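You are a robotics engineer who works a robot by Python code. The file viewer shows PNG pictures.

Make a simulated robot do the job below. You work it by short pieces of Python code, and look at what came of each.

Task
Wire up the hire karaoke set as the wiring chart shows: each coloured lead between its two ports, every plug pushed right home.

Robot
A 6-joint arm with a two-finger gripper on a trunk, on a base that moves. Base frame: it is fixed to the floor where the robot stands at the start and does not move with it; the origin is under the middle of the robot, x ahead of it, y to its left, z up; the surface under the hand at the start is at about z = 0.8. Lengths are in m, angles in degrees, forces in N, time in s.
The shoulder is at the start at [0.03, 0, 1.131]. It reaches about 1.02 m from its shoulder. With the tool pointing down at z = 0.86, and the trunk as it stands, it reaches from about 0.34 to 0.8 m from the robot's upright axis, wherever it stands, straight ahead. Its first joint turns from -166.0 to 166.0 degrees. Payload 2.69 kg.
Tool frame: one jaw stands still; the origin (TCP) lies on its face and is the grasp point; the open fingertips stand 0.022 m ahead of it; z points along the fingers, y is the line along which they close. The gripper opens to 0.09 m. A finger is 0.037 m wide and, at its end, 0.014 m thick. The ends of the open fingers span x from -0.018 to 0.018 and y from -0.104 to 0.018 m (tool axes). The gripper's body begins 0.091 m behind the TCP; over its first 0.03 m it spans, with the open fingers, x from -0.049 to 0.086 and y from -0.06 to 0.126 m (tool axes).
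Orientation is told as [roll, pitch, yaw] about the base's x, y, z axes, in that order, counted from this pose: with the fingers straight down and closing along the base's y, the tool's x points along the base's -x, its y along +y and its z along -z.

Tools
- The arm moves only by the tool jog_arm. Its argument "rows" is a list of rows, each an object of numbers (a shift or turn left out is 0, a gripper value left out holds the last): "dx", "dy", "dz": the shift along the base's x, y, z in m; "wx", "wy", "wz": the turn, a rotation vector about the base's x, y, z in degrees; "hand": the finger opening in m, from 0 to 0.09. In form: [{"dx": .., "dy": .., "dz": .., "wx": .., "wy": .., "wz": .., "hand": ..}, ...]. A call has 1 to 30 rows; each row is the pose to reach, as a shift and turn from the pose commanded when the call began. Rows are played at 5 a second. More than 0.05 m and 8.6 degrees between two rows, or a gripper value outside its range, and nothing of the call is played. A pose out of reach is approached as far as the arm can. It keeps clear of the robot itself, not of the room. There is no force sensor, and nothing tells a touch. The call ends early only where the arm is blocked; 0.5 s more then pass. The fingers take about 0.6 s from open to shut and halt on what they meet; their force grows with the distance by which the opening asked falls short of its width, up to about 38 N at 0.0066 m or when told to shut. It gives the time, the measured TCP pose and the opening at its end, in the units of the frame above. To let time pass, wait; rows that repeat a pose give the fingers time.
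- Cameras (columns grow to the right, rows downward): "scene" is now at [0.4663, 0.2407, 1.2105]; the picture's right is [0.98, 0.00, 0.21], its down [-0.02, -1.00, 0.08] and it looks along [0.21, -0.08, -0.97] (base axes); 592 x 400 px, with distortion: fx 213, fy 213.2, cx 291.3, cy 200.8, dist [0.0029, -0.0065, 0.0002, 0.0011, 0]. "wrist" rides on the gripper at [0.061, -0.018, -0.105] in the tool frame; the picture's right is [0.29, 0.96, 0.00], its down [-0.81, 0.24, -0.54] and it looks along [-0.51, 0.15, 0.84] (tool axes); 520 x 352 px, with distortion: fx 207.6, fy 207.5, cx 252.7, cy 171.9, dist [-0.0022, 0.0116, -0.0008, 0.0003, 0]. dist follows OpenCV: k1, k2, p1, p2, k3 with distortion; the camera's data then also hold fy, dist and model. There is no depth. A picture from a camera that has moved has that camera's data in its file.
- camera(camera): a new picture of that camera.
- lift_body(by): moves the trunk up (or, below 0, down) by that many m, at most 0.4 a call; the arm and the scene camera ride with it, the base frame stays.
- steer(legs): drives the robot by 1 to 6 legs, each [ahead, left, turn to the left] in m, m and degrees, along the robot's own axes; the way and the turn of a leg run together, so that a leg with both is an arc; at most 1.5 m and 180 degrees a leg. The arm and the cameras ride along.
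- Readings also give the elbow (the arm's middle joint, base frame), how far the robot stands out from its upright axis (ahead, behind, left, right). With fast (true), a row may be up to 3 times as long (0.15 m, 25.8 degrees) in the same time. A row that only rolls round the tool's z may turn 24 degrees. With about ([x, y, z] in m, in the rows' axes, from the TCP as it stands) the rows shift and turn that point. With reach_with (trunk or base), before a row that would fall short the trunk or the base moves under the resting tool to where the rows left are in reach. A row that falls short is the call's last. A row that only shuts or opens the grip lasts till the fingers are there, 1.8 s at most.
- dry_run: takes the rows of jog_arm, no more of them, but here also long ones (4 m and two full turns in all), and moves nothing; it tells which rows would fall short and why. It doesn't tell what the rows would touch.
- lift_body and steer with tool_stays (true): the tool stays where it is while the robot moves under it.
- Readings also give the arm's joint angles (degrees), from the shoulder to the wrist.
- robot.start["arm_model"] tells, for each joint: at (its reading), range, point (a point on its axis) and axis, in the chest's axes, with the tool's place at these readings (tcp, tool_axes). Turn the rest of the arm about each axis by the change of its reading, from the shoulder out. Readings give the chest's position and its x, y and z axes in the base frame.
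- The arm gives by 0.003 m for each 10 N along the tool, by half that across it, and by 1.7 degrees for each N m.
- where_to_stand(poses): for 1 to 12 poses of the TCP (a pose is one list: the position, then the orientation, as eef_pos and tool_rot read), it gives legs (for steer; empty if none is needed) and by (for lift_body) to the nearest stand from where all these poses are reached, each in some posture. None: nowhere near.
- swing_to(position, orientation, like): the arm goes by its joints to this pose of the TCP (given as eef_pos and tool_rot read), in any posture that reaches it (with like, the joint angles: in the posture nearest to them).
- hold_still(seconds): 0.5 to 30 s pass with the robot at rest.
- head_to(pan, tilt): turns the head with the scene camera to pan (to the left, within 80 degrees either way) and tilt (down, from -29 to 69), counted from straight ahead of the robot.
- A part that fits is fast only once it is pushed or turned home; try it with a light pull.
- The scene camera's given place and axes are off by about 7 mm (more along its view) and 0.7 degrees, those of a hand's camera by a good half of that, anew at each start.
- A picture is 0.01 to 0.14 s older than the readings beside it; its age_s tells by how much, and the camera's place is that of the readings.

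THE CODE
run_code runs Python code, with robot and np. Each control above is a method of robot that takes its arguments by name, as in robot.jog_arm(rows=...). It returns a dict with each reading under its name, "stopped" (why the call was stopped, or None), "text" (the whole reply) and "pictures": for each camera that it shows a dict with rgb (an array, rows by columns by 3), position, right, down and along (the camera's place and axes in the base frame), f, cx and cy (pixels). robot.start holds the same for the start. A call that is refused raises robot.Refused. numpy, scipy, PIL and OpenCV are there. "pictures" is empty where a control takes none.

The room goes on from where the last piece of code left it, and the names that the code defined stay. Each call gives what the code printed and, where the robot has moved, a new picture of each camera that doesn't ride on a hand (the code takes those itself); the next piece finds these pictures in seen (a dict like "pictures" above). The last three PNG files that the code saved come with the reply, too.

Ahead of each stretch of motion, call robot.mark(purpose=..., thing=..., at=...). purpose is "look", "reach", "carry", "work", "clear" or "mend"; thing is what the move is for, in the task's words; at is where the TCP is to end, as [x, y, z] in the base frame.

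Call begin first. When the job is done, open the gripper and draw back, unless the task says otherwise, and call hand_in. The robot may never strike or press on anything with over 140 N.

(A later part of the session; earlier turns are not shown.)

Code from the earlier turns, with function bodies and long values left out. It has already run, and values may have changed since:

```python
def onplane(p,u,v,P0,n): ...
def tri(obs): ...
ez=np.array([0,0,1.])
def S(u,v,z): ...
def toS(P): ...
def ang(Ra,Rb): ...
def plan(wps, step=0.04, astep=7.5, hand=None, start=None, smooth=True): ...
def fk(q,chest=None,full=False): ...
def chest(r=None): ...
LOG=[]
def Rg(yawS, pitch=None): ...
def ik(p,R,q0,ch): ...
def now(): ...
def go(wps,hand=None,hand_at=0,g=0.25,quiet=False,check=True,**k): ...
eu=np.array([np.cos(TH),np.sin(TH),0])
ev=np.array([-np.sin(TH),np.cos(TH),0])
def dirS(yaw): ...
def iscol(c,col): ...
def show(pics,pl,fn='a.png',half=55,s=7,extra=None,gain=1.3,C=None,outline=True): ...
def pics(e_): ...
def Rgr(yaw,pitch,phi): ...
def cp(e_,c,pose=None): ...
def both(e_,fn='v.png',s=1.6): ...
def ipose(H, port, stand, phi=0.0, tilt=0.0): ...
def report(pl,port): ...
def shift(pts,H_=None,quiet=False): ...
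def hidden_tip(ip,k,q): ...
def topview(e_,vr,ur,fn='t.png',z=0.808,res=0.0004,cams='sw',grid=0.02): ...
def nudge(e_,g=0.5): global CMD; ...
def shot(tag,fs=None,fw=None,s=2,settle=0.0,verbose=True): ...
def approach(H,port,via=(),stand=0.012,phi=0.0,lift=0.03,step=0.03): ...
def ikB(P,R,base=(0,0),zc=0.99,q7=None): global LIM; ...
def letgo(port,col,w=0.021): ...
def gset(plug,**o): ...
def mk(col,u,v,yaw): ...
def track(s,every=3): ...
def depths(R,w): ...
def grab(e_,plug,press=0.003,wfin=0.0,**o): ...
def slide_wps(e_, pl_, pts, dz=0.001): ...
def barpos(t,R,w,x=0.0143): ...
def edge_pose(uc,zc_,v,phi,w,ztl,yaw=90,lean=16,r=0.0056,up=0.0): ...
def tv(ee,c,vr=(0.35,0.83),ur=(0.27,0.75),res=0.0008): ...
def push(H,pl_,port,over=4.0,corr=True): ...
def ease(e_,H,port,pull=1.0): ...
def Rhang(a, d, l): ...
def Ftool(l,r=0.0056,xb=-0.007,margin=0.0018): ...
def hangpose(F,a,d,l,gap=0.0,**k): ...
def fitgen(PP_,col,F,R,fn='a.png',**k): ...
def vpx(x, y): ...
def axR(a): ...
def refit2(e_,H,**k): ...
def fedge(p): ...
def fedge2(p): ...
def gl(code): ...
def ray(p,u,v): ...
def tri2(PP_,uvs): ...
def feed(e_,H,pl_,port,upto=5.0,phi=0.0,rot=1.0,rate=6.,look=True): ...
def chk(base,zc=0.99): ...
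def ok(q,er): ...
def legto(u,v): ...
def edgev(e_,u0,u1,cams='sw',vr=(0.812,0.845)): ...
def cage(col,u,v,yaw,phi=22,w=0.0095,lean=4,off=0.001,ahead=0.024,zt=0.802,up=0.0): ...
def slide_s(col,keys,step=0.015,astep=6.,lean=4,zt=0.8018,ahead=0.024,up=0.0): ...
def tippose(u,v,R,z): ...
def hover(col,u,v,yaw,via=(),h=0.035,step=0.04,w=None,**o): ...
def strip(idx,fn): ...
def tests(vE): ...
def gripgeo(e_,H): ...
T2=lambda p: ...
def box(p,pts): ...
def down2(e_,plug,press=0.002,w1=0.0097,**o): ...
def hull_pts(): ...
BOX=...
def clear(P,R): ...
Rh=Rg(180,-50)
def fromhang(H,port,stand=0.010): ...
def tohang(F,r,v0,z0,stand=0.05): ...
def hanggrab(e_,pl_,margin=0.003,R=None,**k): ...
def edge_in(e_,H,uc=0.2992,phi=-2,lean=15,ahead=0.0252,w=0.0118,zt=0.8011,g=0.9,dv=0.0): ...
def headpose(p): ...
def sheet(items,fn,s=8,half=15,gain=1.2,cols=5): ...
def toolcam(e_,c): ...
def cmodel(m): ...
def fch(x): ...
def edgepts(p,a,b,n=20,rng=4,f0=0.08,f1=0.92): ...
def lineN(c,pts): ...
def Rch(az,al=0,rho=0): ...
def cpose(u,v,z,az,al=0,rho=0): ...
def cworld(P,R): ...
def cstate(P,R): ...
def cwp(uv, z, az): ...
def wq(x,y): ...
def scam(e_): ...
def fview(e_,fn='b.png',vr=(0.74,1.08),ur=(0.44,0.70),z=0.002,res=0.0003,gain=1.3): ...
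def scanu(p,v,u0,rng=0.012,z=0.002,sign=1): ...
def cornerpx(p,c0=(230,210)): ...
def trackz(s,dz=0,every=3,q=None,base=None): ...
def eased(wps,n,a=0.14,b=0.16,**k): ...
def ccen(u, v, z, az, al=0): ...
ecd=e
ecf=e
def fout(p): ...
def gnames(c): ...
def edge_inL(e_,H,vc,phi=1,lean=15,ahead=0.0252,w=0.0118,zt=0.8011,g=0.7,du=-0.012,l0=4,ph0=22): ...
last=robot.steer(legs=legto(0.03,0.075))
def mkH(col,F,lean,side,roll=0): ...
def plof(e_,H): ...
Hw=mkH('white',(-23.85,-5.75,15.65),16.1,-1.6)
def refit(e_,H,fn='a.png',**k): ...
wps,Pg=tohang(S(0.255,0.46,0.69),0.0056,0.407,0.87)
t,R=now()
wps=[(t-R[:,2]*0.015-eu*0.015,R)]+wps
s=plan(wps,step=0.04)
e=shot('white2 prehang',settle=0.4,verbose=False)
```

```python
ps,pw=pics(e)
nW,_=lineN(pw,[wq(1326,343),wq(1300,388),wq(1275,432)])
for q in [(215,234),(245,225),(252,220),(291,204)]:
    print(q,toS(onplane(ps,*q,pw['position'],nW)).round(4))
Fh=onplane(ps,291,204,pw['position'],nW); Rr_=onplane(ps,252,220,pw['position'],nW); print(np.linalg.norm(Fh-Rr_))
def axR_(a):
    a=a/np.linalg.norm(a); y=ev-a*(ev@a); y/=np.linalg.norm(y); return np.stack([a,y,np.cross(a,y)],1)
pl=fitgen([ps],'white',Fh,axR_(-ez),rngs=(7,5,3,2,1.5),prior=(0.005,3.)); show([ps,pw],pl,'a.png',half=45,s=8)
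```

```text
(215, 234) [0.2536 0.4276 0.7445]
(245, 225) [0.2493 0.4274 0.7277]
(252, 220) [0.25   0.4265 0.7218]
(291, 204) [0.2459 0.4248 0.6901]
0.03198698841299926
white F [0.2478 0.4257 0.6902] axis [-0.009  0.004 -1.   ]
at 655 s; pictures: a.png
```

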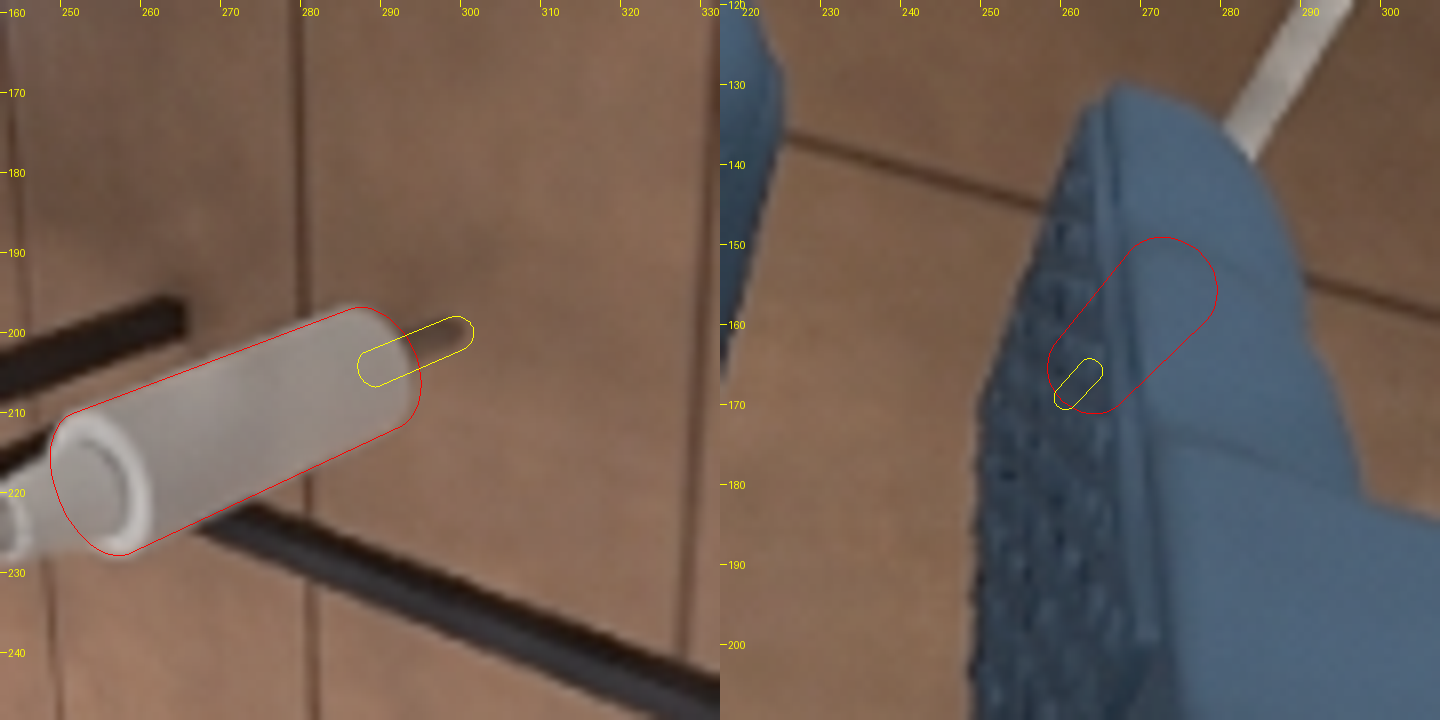

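```python
nudge(e,0.7)
Pq,Rq=hangpose(pl['F'],-ez,eu,40,gap=0.0045,r=0.0056,margin=0.003); Pq=Pq-Rh[:,2]*0.04+ez*0.004; print(toS(Pq),toS(now()[0]),ang(Rq,Rh))
go([(Pq,Rh)],step=0.018,g=0,check=False)
e=shot('white2 prehang b',settle=0.3,verbose=False); pl=fitgen(pics(e),'white',pl['F'],pl['R'],rngs=(7,5,3,2,1.5),prior=(0.004,3.))
```

```text
[0.2183 0.4156 0.7505] [0.217  0.4481 0.7675] 1.9023406808488502e-14
t 656.0 uvz [0.2188 0.4141 0.7524] err mm [ 0.5 -1.5  1.9] aerr 0.43 w 0.0213 q [-102.1, 39.7, 0.0, 139.6, -85.9, 49.9, -0.8] zc 0.9933
white F [0.2543 0.4258 0.6834] axis [ 0.008 -0.026 -1.   ]
at 656 s; pictures: scene, a.png
```

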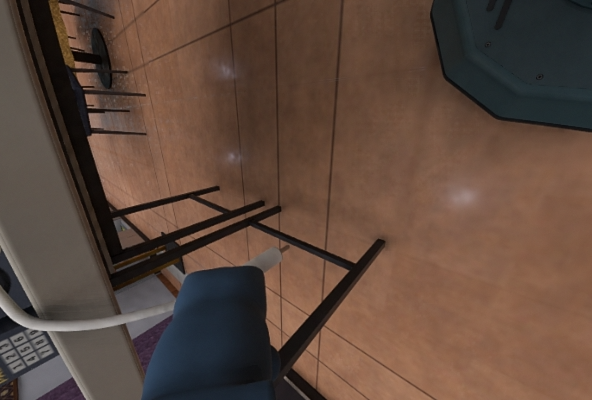

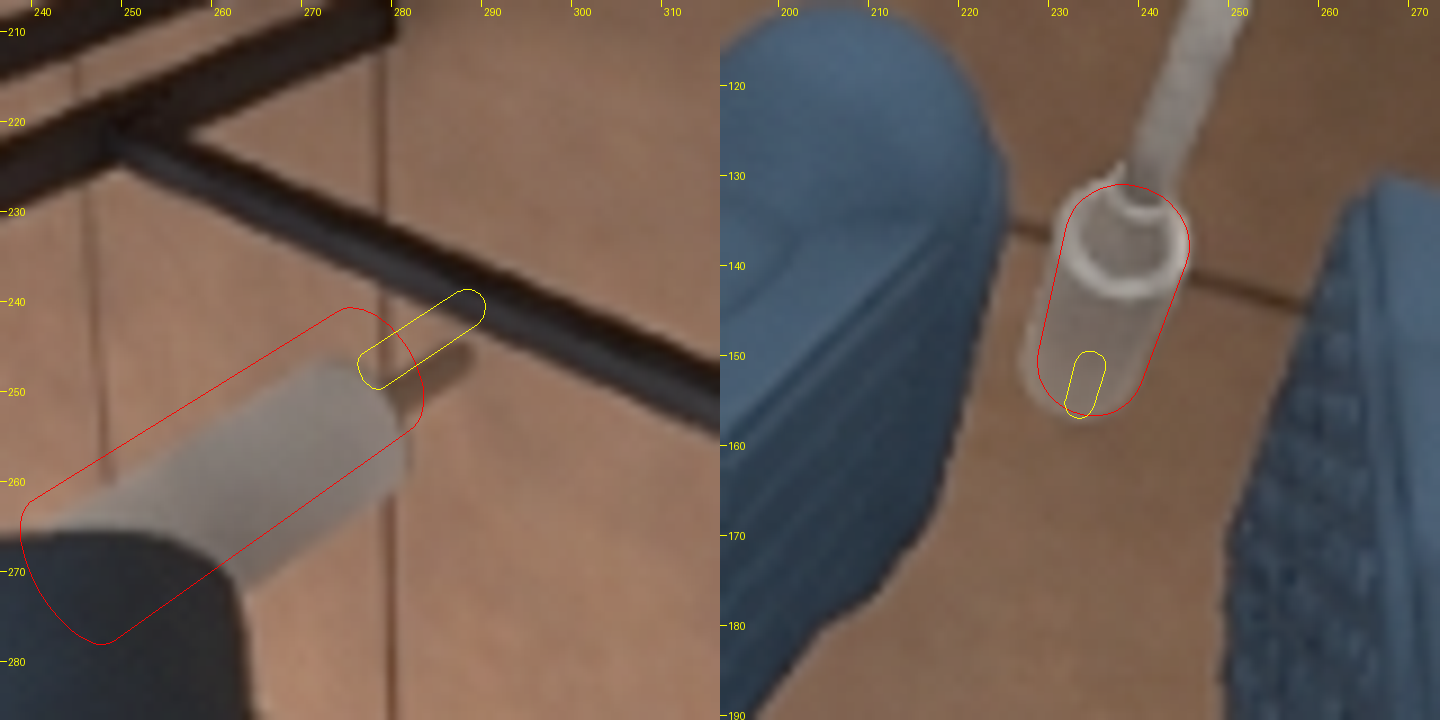

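```python
ps,pw=pics(e); psA=cp(LOG[-2],'s')
X,r=tri([(ps,276,253.5),(pw,233,150.5),(psA,289.5,204.5)]); print(toS(X),r)
X2,r=tri([(pw,238,136.5),(psA,254.7,219)]); print(toS(X2),r,np.linalg.norm(X-X2))
_iscol=iscol
def iscol(c,col):
    if col=='white':
        c=np.asarray(c,float); return (c.min(-1)>60)&(c[...,2]/np.maximum(c[...,0],1)>0.78)
    return _iscol(c,col)
pl=fitgen([ps,pw,psA],'white',X,axR_(X-X2),fn=None,rngs=(3,2,1.5),prior=(0.002,2.)); show([ps,pw],pl,'a.png',half=40,s=9)
```

```text
[0.2523 0.4278 0.6864] [0.0008, 0.0008, 0.0014]
[0.2525 0.4278 0.718 ] [0.0004, 0.0004] 0.03156087896019511
white F [0.2514 0.4271 0.6883] axis [-0.006 -0.011 -1.   ]
at 656 s; pictures: a.png
```

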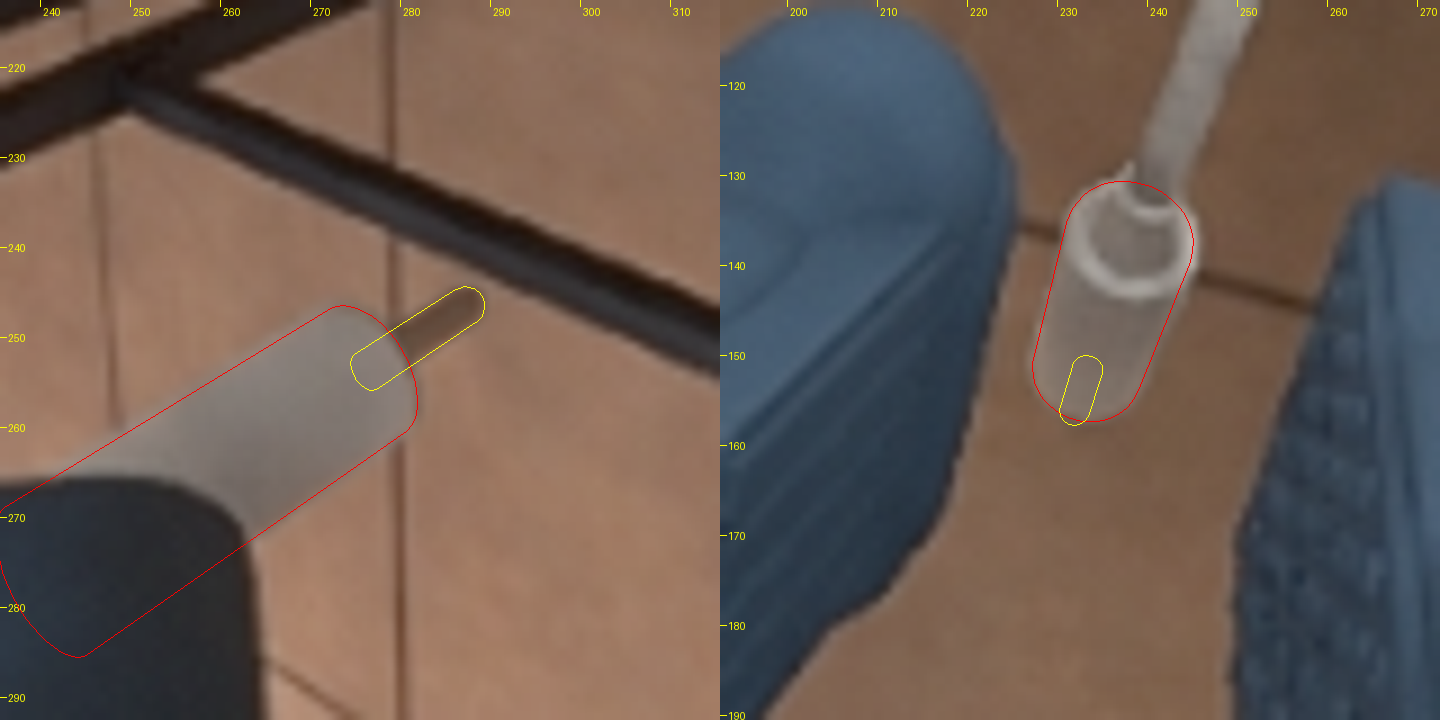

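```python
pl=fitgen([ps,pw],'white',pl['F'],pl['R'],fn=None,rngs=(2,1.5),prior=(0.001,1.))
e,Hw2,pl=hanggrab(e,pl,margin=0.003)
```

```text
white F [0.2513 0.427  0.6887] axis [-0.025 -0.007 -1.   ]
t 658.5 uvz [0.2529 0.4248 0.7203] err mm [-0.2  3.7  1.1] aerr 0.36 w 0.0105 q [-96.5, 45.5, 0.0, 136.4, -93.1, 50.3, 2.6] zc 0.9933
  reg {'s': [], 'w': []} rms 0.00 d [0. 0. 0.] vs cmd [-0.1  2.4  0.4]
white F [0.2504 0.4279 0.6892] axis [-0.032 -0.038 -0.999]
  in tool F [-25.1  -4.3  17.5] lean 38.0 side 2.1
   w 10.5  cap gap 1.9 at x -7.4 s -22.5 angle 3  q [-7.3 -5.2  3.6]  tips z 0.6939 0.6981
   ahead of finger 3.9
at 659 s; pictures: scene, a.png
```

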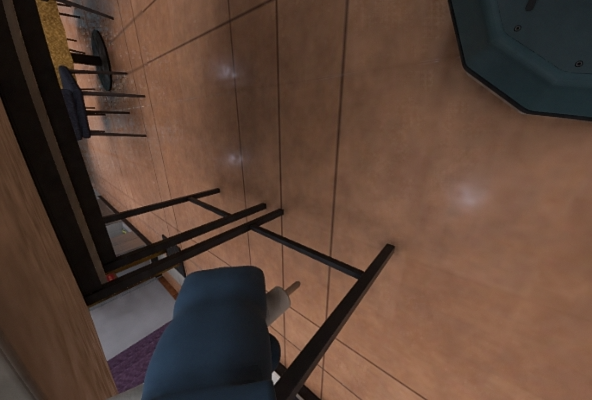

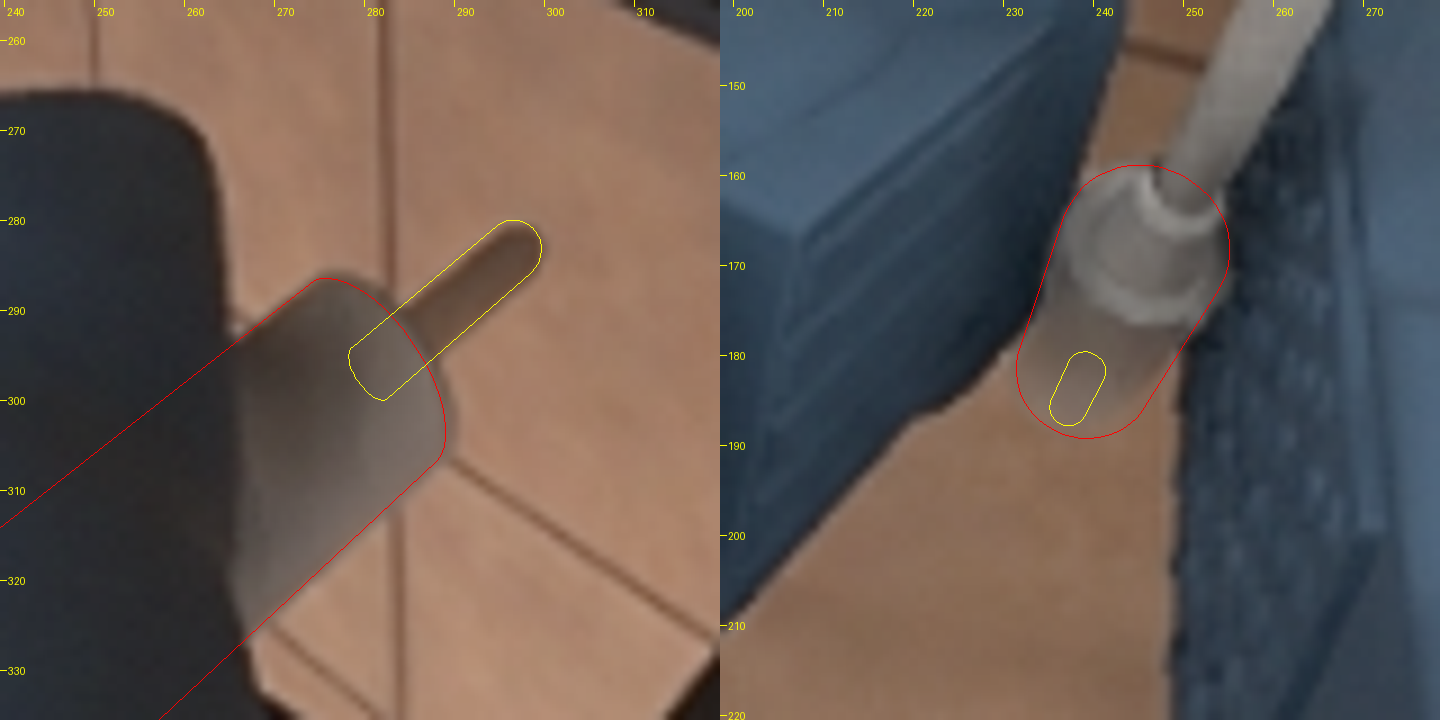

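```python
Hw2=mkH('white',(-25.6,-5.4,17.6),39.5,0); nudge(e,0.5)
via=fromhang(Hw2,'OUTL'); via[2]=(S(0.42,0.425,0.99),via[2][1]); via[3]=(S(0.59,0.385,0.986),None)
P,R=ipose(Hw2,'OUTL',0.011); s=plan([(v[0],R if v[1] is None else v[1]) for v in via]+[(P,R)],step=0.04); track(s,4); print(min(clear(p,R_)[1] for p,R_ in s),clear(*ipose(Hw2,'OUTL',-0.0136)))
e,Hn,pl=approach(Hw2,'OUTL',via,stand=0.011,lift=0,step=0.038)
```

```text
0 [0.248 0.422 0.74 ] [-97.  42.   0. 138. -91.  50.  -0.] 0.0
4 [0.236 0.422 0.861] [-99.  21.   0. 140. -74.  53.  -1.] 0.0
8 [0.288 0.423 0.919] [-90.  13.   0. 137. -72.  51.  12.] 0.0
12 [0.361 0.424 0.958] [-77.   9.   0. 132. -70.  46.  26.] 0.0
16 [0.433 0.422 0.99 ] [-67.   9.   0. 125. -66.  41.  40.] 0.0
20 [0.5   0.406 0.988] [-58.  12.   0. 119. -62.  36.  59.] 0.0
24 [0.567 0.39  0.987] [-49.  17.   0. 112. -55.  31.  74.] 0.0
28 [0.676 0.363 0.958] [-39.  28.   0. 100. -49.  26.  71.] 0.0
29 [0.689 0.36  0.954] [-38.  29.   0.  98. -48.  25.  69.] 0.0
0.056 ('stack', np.float64(0.031), 'minz 0.969')
t 666.3 uvz [0.6877 0.3605 0.9525] err mm [-0.9  0.6 -1. ] aerr 0.13 w 0.0105 q [-38.7, 28.3, 0.0, 98.4, -47.9, 25.8, 69.5] zc 0.9941
  reg {'s': ['SPKL', 'OUTL', 'PVID', 'PPAD'], 'w': ['SPKL', 'LIN', 'PPAD']} rms 0.13 d [ 0.7  0.2 -1.1] vs cmd [-0.2  1.  -1.7]
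white F [0.7199 0.3559 0.9537] ypr [ 0.3 -0.3  0. ] tip [0.7335 0.356  0.9536] {} n [(68, 18), (49, 0)] med 0.20
  in tool F [-25.6  -5.   18.5] lean 39.5 side 0.3
  tip-port [-10.6   1.5  -2.6]  face-port [-24.2   1.4  -2.6] ypr [ 0.3 -0.3  0. ]
at 666 s; pictures: scene, v.png, a.png
```

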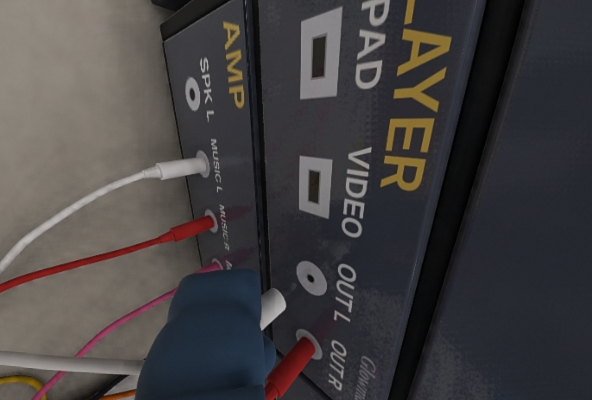

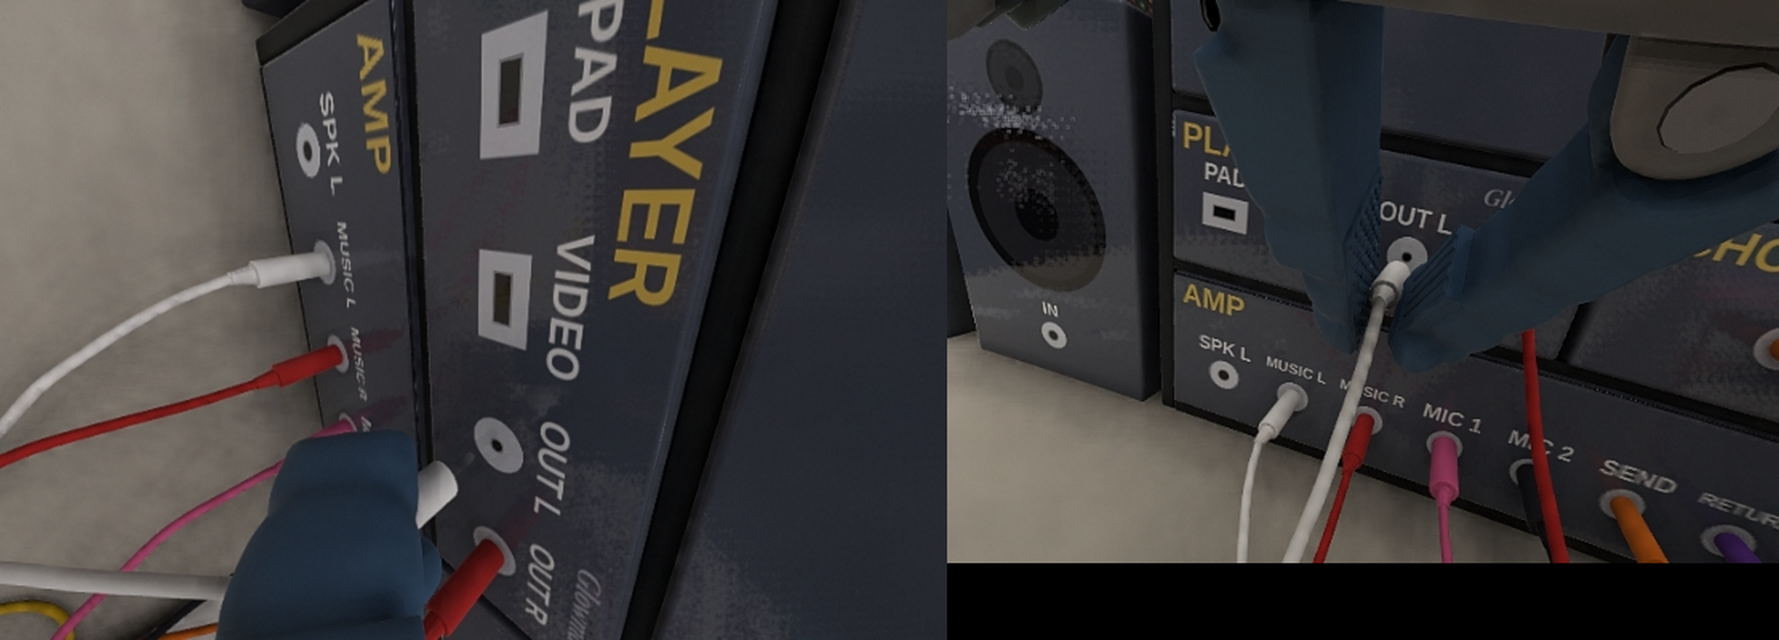

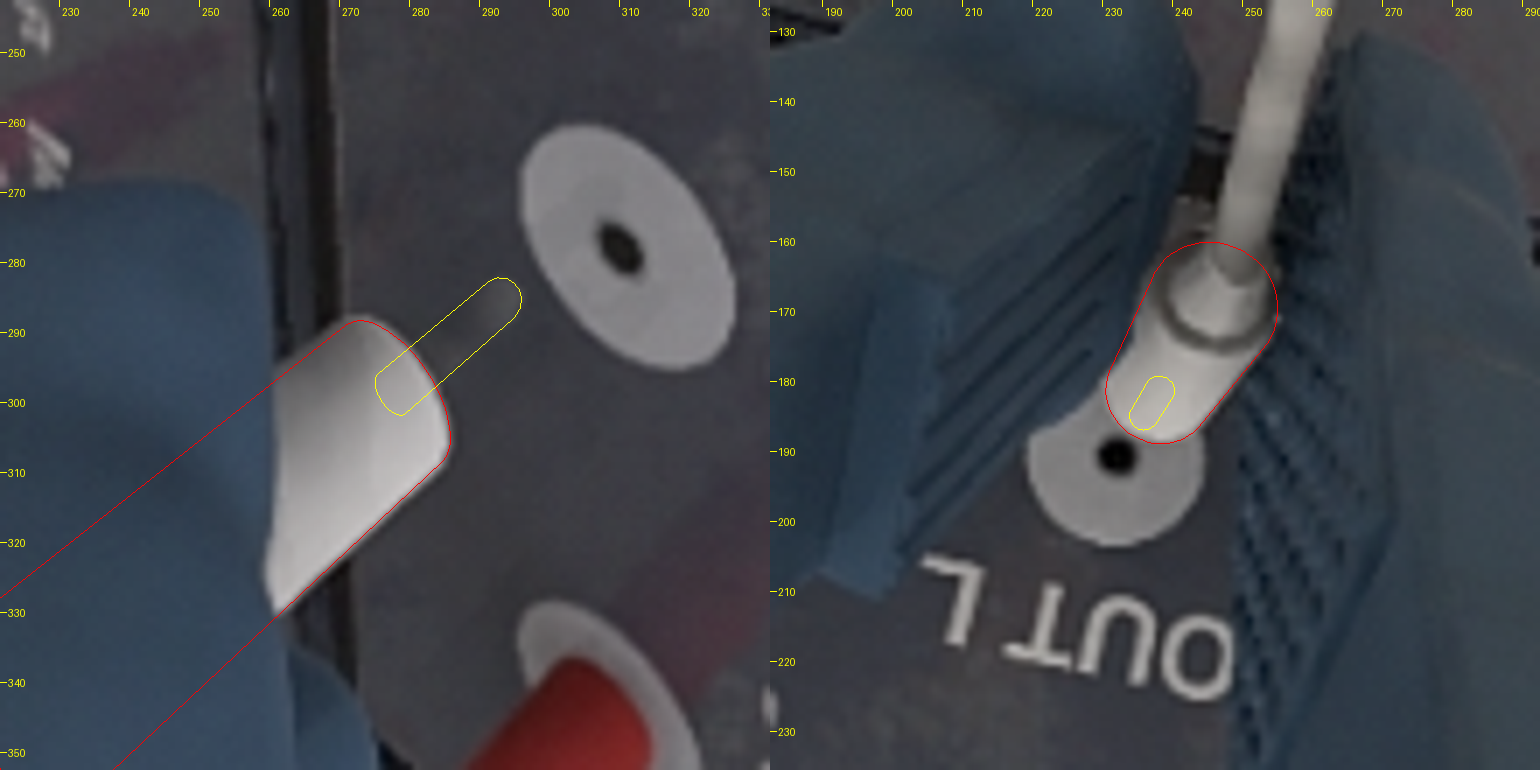

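```python
Hw2=Hn
e,Hn,pl=feed(e,Hw2,pl,'OUTL',upto=-2.5)
```

```text
t 667.3 uvz [0.6971 0.3604 0.9552] err mm [ 0.4  1.7 -0.7] aerr 0.20 w 0.0105 q [-38.5, 29.1, 0.0, 96.9, -47.8, 26.4, 69.2] zc 0.9941
  reg {'s': ['SPKL', 'PVID'], 'w': ['SPKL', 'LIN', 'PPAD']} rms 0.16 d [-0.4 -0.   0.2] vs cmd [-0.3  1.4 -0.4]
white F [0.7279 0.3548 0.9575] ypr [-0.1 -0.5  0. ] tip [0.7415 0.3548 0.9574] {} n [(66, 0), (53, 0)] med 0.20
  in tool F [-25.5  -5.1  18.6] lean 40.2 side 0.3
  tip-port [-2.6  0.3  1.2]  face-port [-16.2   0.3   1.3] ypr [-0.1 -0.5  0. ]
at 667 s; pictures: scene, a.png
```

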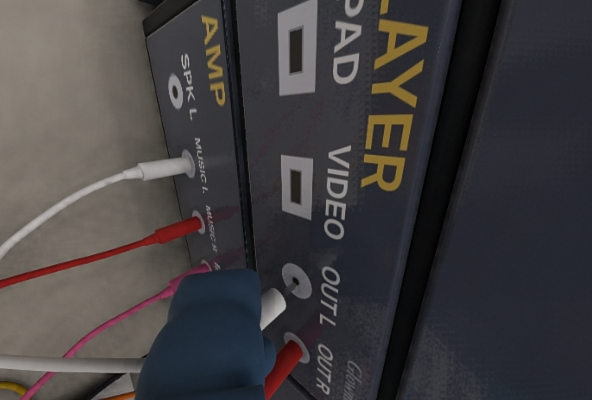

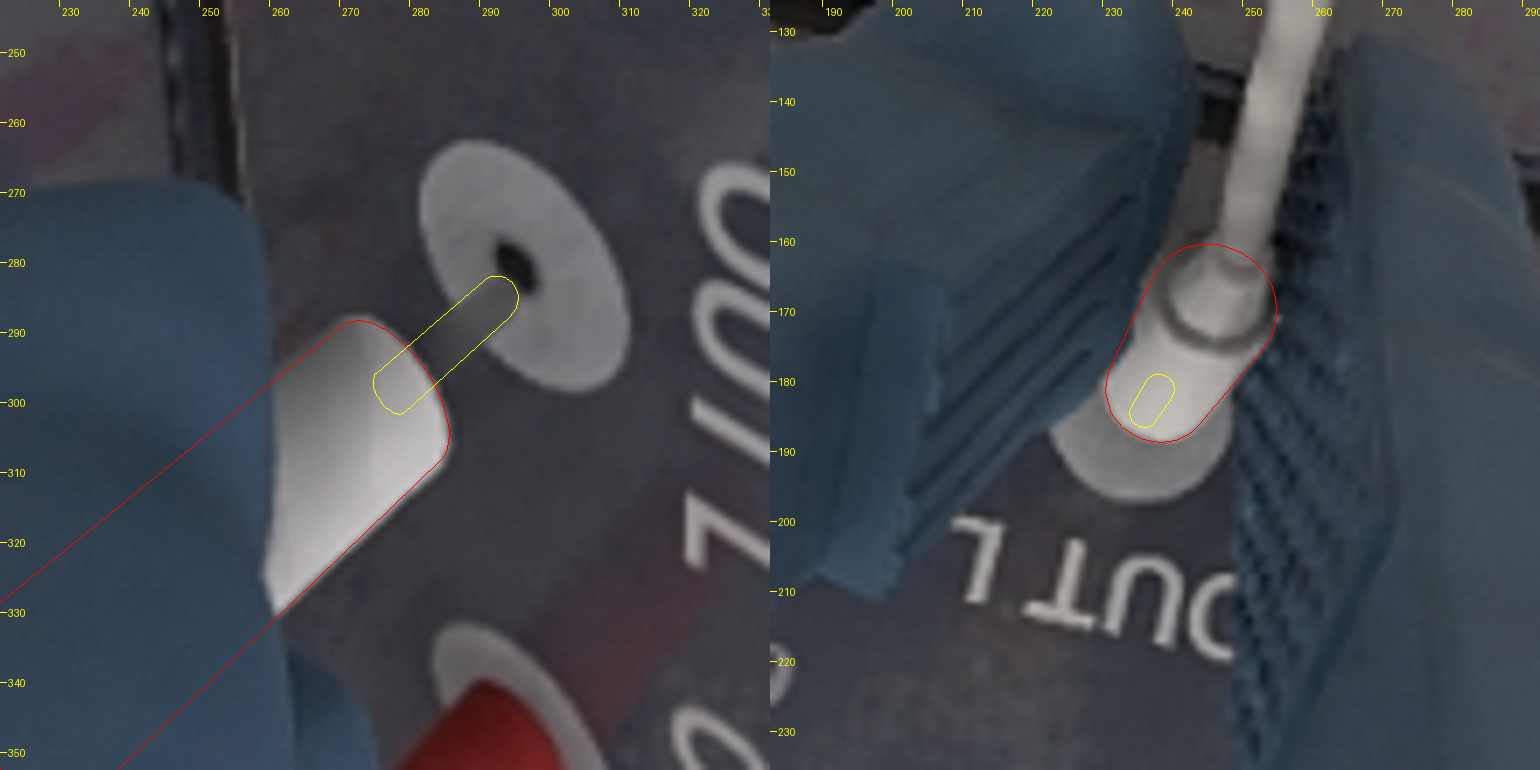

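```python
shift([(1.0,-0.2,-1.2),(3.5,-0.2,-1.2),(7.0,-0.2,-1.2)])
e=shot('white in OUTL'); Hn,pl=refit(e,Hw2,rngs=(3,2,1.5),mask=hidden_tip,prior=(0.003,1.)); report(pl,'OUTL')
```

```text
t 668.1 uvz [0.7019 0.3607 0.9545] err mm [-1.8  2.2 -0.2] aerr 0.21 w 0.0105 q [-38.1, 29.8, 0.0, 95.9, -47.2, 26.3, 68.2] zc 0.9941
  reg {'s': ['SPKL', 'PVID'], 'w': ['SPKL', 'LIN', 'PPAD']} rms 0.16 d [-0.4  0.  -0.2] vs cmd [-1.8  1.8 -0.2]
white F [0.7333 0.3549 0.9565] ypr [-0.3 -0.2  0. ] tip [0.7469 0.3548 0.9565] {} n [(61, 0), (54, 0)] med 0.17
  in tool F [-25.5  -5.1  18.5] lean 39.9 side 0.2
  tip-port [2.8 0.3 0.3]  face-port [-10.8   0.4   0.3] ypr [-0.3 -0.2  0. ]
at 668 s; pictures: scene, a.png
```

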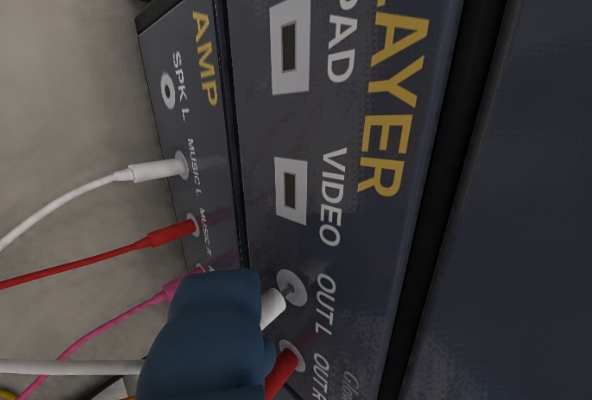

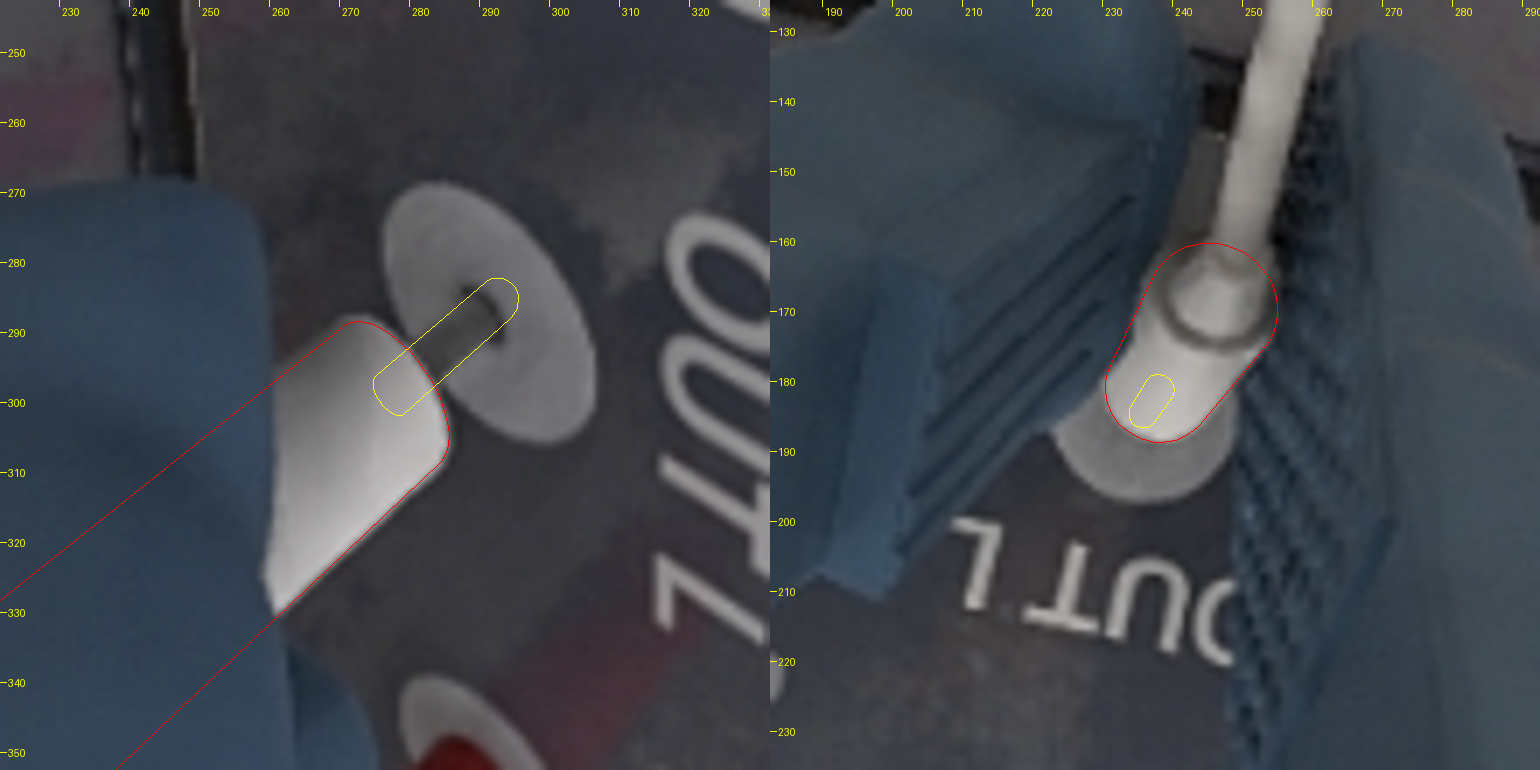

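```python
e,Hn,pl=push(Hw2,pl,'OUTL',over=3.5)
```

```text
t 669.4 uvz [0.7126 0.3589 0.9547] err mm [-5.3  0.7  0.2] aerr 0.35 w 0.0105 q [-37.5, 31.1, 0.0, 93.6, -44.8, 26.8, 65.4] zc 0.9928
  reg {'s': ['SPKL', 'PVID'], 'w': ['SPKL', 'LIN', 'PPAD']} rms 0.14 d [-0.1  0.3 -0.3] vs cmd [-5.7  2.1  0.2]
white F [0.7435 0.355  0.9568] ypr [-0.4 -0.1  0. ] tip [0.7571 0.3549 0.9568] {} n [(46, 0), (54, 0)] med 0.12
  in tool F [-25.4  -5.1  18.3] lean 39.5 side 0.1
  tip-port [13.   0.4  0.6]  face-port [-0.6  0.5  0.6] ypr [-0.4 -0.1  0. ]
at 669 s; pictures: scene, a.png
```

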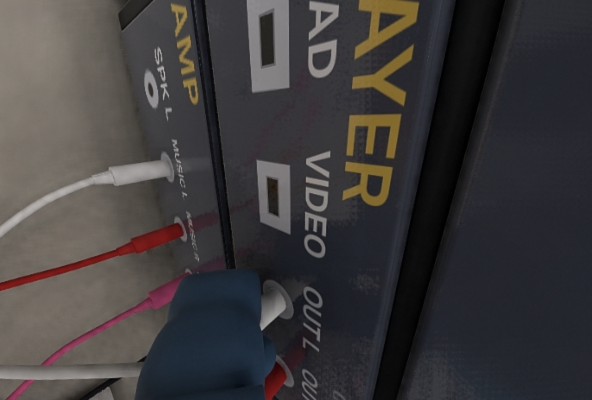

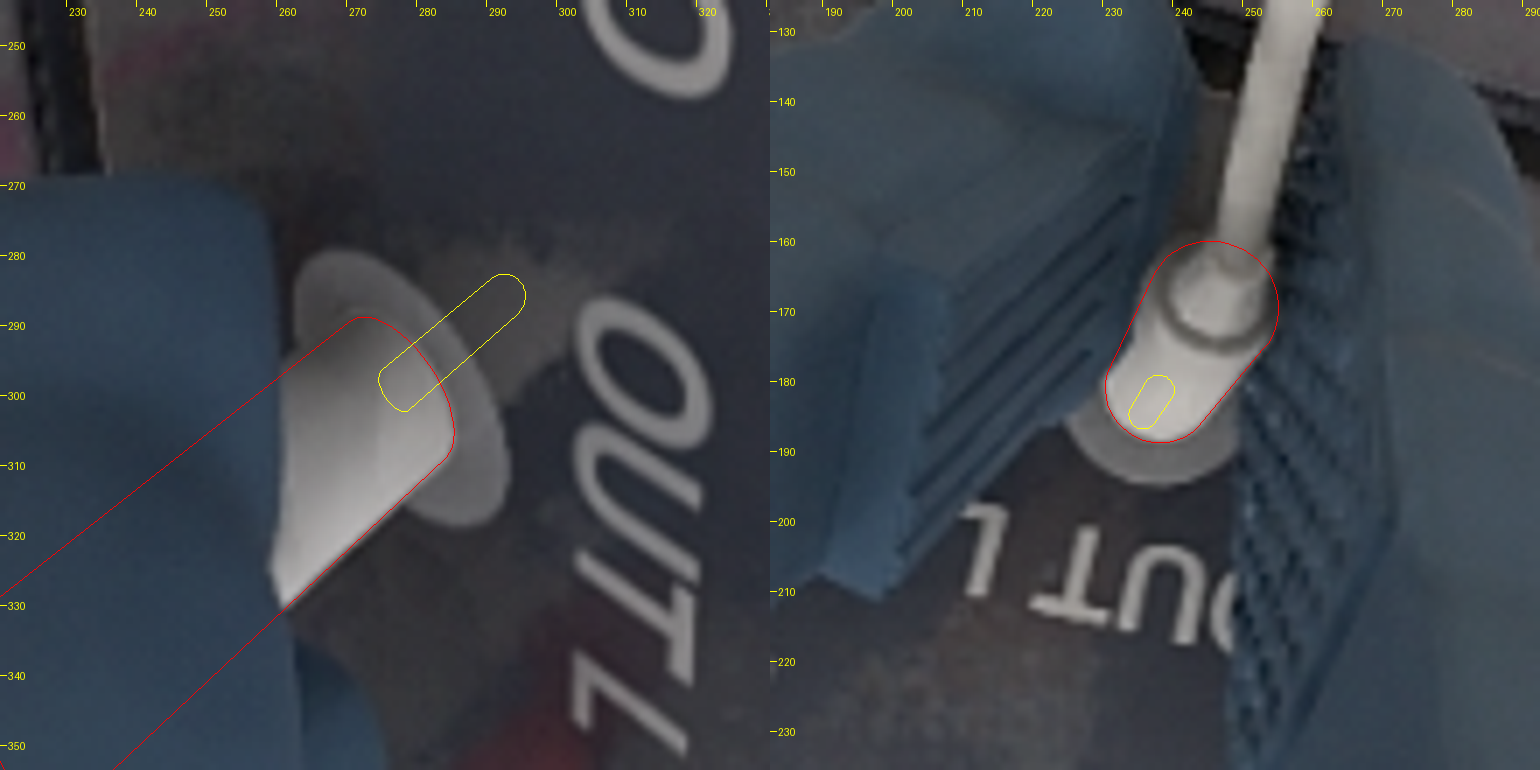

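```python
shift([(2.0,-0.3,-0.3),(2.0,-0.3,-0.3)])
e=shot('white pushed2'); Hn,pl=refit(e,Hn,rngs=(3,2,1.5),mask=hidden_tip,prior=(0.003,1.)); report(pl,'OUTL')
e,Hn,pl=ease(e,Hn,'OUTL',pull=1.7)
```

```text
t 669.9 uvz [0.7126 0.359  0.9548] err mm [-7.3  1.1  0.6] aerr 0.43 w 0.0105 q [-37.5, 31.2, 0.0, 93.4, -44.5, 27.0, 65.1] zc 0.9922
  reg {'s': ['SPKL', 'PVID'], 'w': ['SPKL', 'LIN', 'PPAD']} rms 0.15 d [-0.4  0.5  0.1] vs cmd [-7.6  2.4  0.5]
white F [0.7435 0.3549 0.9567] ypr [-0.5 -0.1  0. ] tip [0.7571 0.3548 0.9567] {} n [(47, 0), (51, 0)] med 0.11
  in tool F [-25.4  -5.1  18.3] lean 39.5 side 0.0
  tip-port [13.   0.3  0.5]  face-port [-0.6  0.4  0.5] ypr [-0.5 -0.1  0. ]
t 670.6 uvz [0.7125 0.3587 0.9546] err mm [1.9 0.8 0.4] aerr 0.14 w 0.0105 q [-37.5, 30.6, 0.0, 94.3, -45.6, 26.3, 66.0] zc 0.9931
  reg {'s': ['SPKL', 'PVID'], 'w': ['SPKL', 'LIN', 'PPAD']} rms 0.17 d [-0.2  0.6  0.1] vs cmd [1.7 2.2 0.4]
white F [0.7436 0.3549 0.9567] ypr [-0.1  0.1  0. ] tip [0.7572 0.3549 0.9567] {} n [(47, 0), (56, 0)] med 0.15
  in tool F [-25.4  -5.1  18.3] lean 39.5 side 0.1
  tip-port [13.1  0.4  0.5]  face-port [-0.5  0.4  0.5] ypr [-0.1  0.1  0. ]
at 671 s; pictures: scene, a.png
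```

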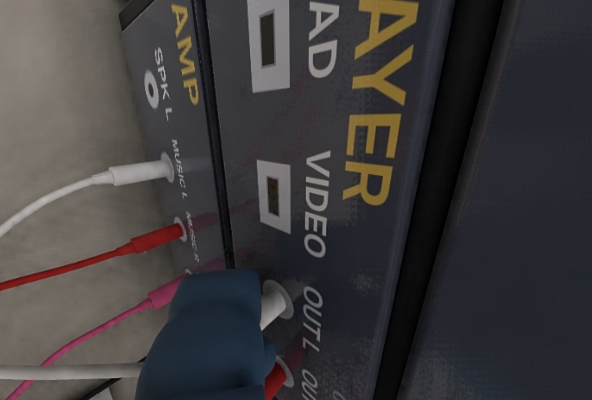

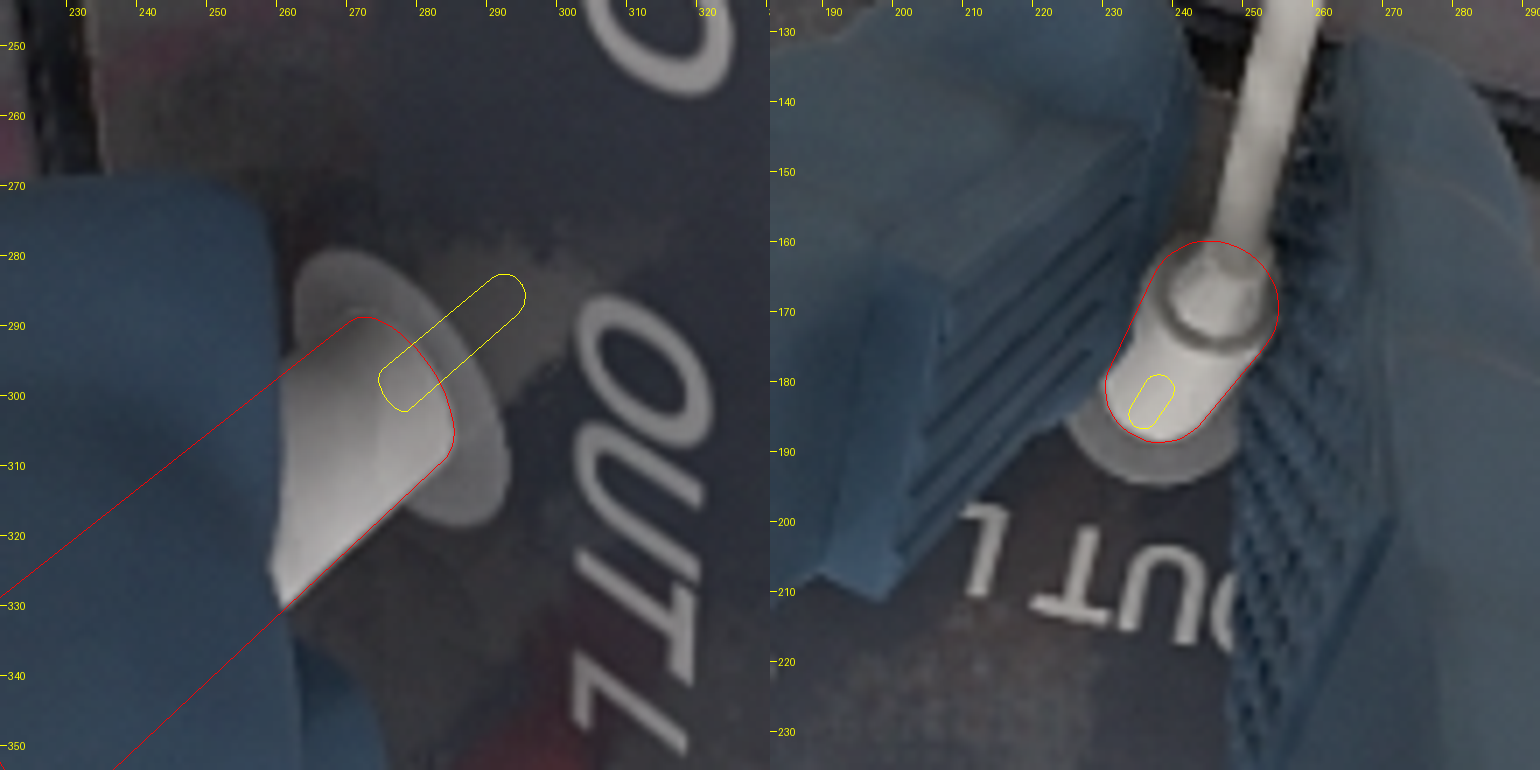

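```python
letgo('OUTL','white',0.018)
ps=cp(ecd,'s'); ps2=cp(ecf,'s')
p0=mk('blue',0.562,-0.26,65); G,G2,Rr,ax,g=gset(p0); print(toS(G),clear(G,Rr),ikB(G,Rr,base=(0.03,0.084)))
BOX['chart']=((0.56,-0.205,0.8),(0.67,0.225,1.075)); BOX['chartlow']=((0.50,-0.2,0.8),(0.56,0.235,0.99)); BOX['chartfoot']=((0.445,-0.195,0.8),(0.50,0.235,0.90))
t,R=now()
wps=[(t-R[:,2]*0.03-eu*0.005,R),(S(0.58,0.33,1.10),Rg(5,32)),(S(0.50,0.12,1.19),Rgr(20,22,5)),(S(0.50,-0.22,1.16),Rgr(50,16,18)),(S(0.545,-0.335,1.0),Rr),(G+ax*0.085-dirS(65)*0.02,Rr)]
s=plan(wps,step=0.045); print(len(s)); track(s,3); print([clear(p,R_)[:2] for p,R_ in s[::2]])
e=shot('white2 free',verbose=False); both(e,'v.png')
```

```text
[ 0.5514 -0.2832  0.8293] ('chartlow', np.float64(0.028), 'minz 0.863') (array([  34.,   58.,    0.,   59.,    9.,   90., -104.]), np.float64(0.0))
26
0 [0.676 0.359 0.986] [-39.  25.   0.  99. -44.  28.  66.] 0.0
3 [0.595 0.333 1.082] [-39.  10.   0. 102. -23.  40.  41.] 0.0
6 [0.545 0.238 1.139] [-27.  -2.   0. 105.  -2.  49.   9.] 0.0
9 [0.505 0.125 1.184] [ -8.  -7.   0. 103.  13.  65. -23.] 0.0
12 [ 0.5   -0.002  1.179] [ 13.   0.   0.  95.  21.  80. -53.] 0.0
15 [ 0.5   -0.13   1.168] [ 27.  15.   0.  79.  20.  96. -75.] 0.0
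18 [ 0.509 -0.242  1.129] [ 34.  33.   0.  58.  15. 109. -90.] 0.0
21 [ 0.537 -0.315  1.027] [  35.   52.    0.   39.   10.  114. -100.] 0.0
24 [ 0.57  -0.319  0.921] [  33.   62.    0.   37.    9.  108. -102.] 0.0
25 [ 0.574 -0.316  0.907] [  33.   63.    0.   37.   10.  107. -102.] 0.0
[('chartlow', np.float64(0.065)), ('chart', np.float64(0.065)), ('chart', np.float64(0.108)), ('chart', np.float64(0.138)), ('chart', np.float64(0.171)), ('chart', np.float64(0.194)), ('chart', np.float64(0.185)), ('chart', np.float64(0.169)), ('chart', np.float64(0.164)), ('chart', np.float64(0.146)), ('chart', np.float64(0.092)), ('chart', np.float64(0.09)), ('chart', np.float64(0.072))]
at 672 s; pictures: scene, v.png
```

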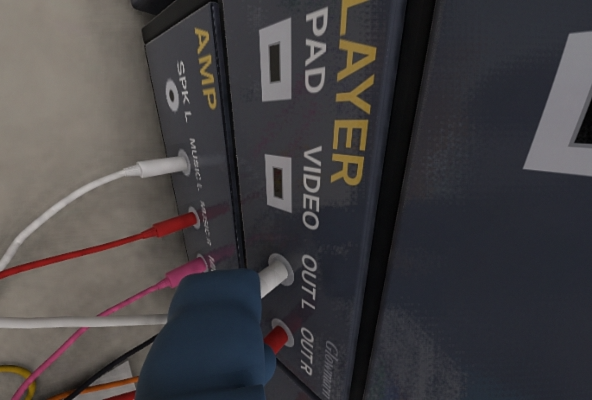

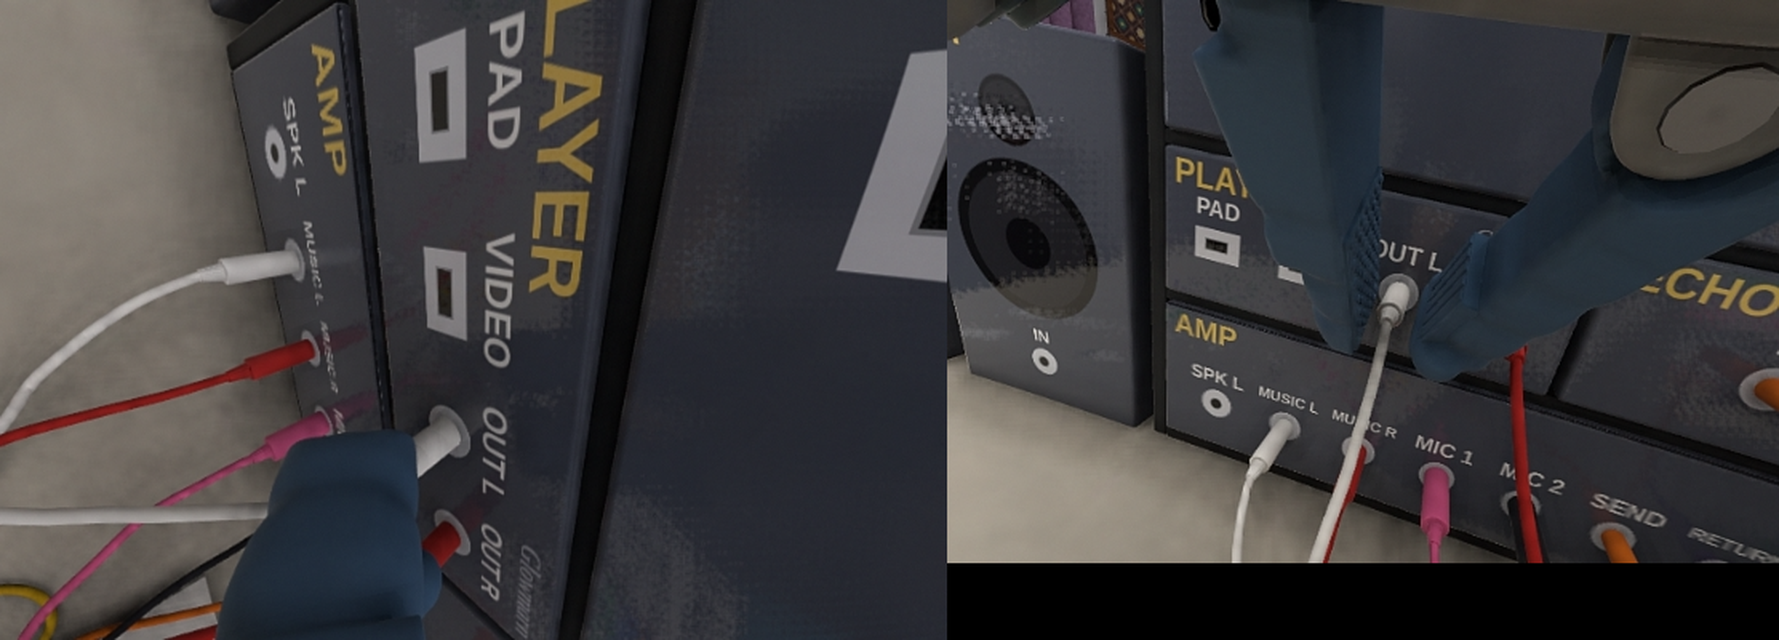

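```python
def armclear(q,ch=None):
    p,R,pts=fk(q,ch or chest(),True); P=toS(np.array([pts[3]+(pts[5]-pts[3])*f for f in np.linspace(0,1,12)]+[pts[1]+(pts[3]-pts[1])*f for f in np.linspace(0,1,8)])); out={}
    for k,(a,b) in BOX.items():
        d=np.maximum(np.array(a)-P,P-np.array(b)); out[k]=np.linalg.norm(np.maximum(d,0),axis=1).min()
    k=min(out,key=out.get); return k,round(out[k],3)
def check(s,every=3):
    q=np.array(last['joint angles'],float); ch=chest(); mh=('',9); ma=('',9); qs=[]
    for i,(p,R) in enumerate(s):
        q,er=ik(p,R,q,ch); qs.append(q); c=clear(p,R); a=armclear(q,ch)
        if c[1]<mh[1]: mh=c[:2]
        if a[1]<ma[1]: ma=a
        if er>0.01: print('IK short',i,toS(p).round(3),q.round(0),round(er,3))
    qs=np.array(qs); print(len(s),'rows; hand',mh,'arm axis',ma,'q min',qs.min(0).round(0),'max',qs.max(0).round(0),'max step',np.abs(np.diff(qs,axis=0)).max().round(0) if len(s)>1 else 0)
wps=[(t-R[:,2]*0.03-eu*0.005,R),(S(0.58,0.33,1.10),Rg(5,32)),(S(0.50,0.12,1.18),Rgr(20,22,3)),(S(0.49,-0.22,1.15),Rgr(48,13,8)),(S(0.53,-0.32,1.01),Rgr(62,14,17)),(G+ax*0.085-dirS(65)*0.02,Rr)]
check(plan(wps,step=0.045))
robot.mark(purpose='reach',thing='blue lead, plug',at=G2.tolist())
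go(wps,step=0.045,hand=0.0175,g=0.3)
e=shot('blue look',settle=0.3,verbose=False); both(e,'v.png'); topview(e,(-0.2,-0.42),(0.63,0.45),'t.png',z=0.807,res=0.0003)
```

```text
25 rows; hand ('chartlow', np.float64(0.064)) arm axis ('chart', np.float64(0.126)) q min [ -40.   -8.    0.   37.  -44.   28. -103.] max [ 35.  63.   0. 106.  18. 107.  66.] max step 12.0
Traceback (most recent call last):
  File "code317", line 17, in <module>
    go(wps,step=0.045,hand=0.0175,g=0.3)
    ~~^^^^^^^^^^^^^^^^^^^^^^^^^^^^^^^^^^
  File "code21", line 25, in go
    if 'would fall short' in tx: raise RuntimeError(tx)
                                 ^^^^^^^^^^^^^^^^^^^^^^
RuntimeError: would fall short: row 25 (row 25: the arm would meet the robot's body; short by 0.015 m and 1.0 degrees; the last pose is in reach with the trunk moved by 0.05 m; with reach_with the robot looks for a place from which the rows are in reach)
at 672 s; pictures: scene
```

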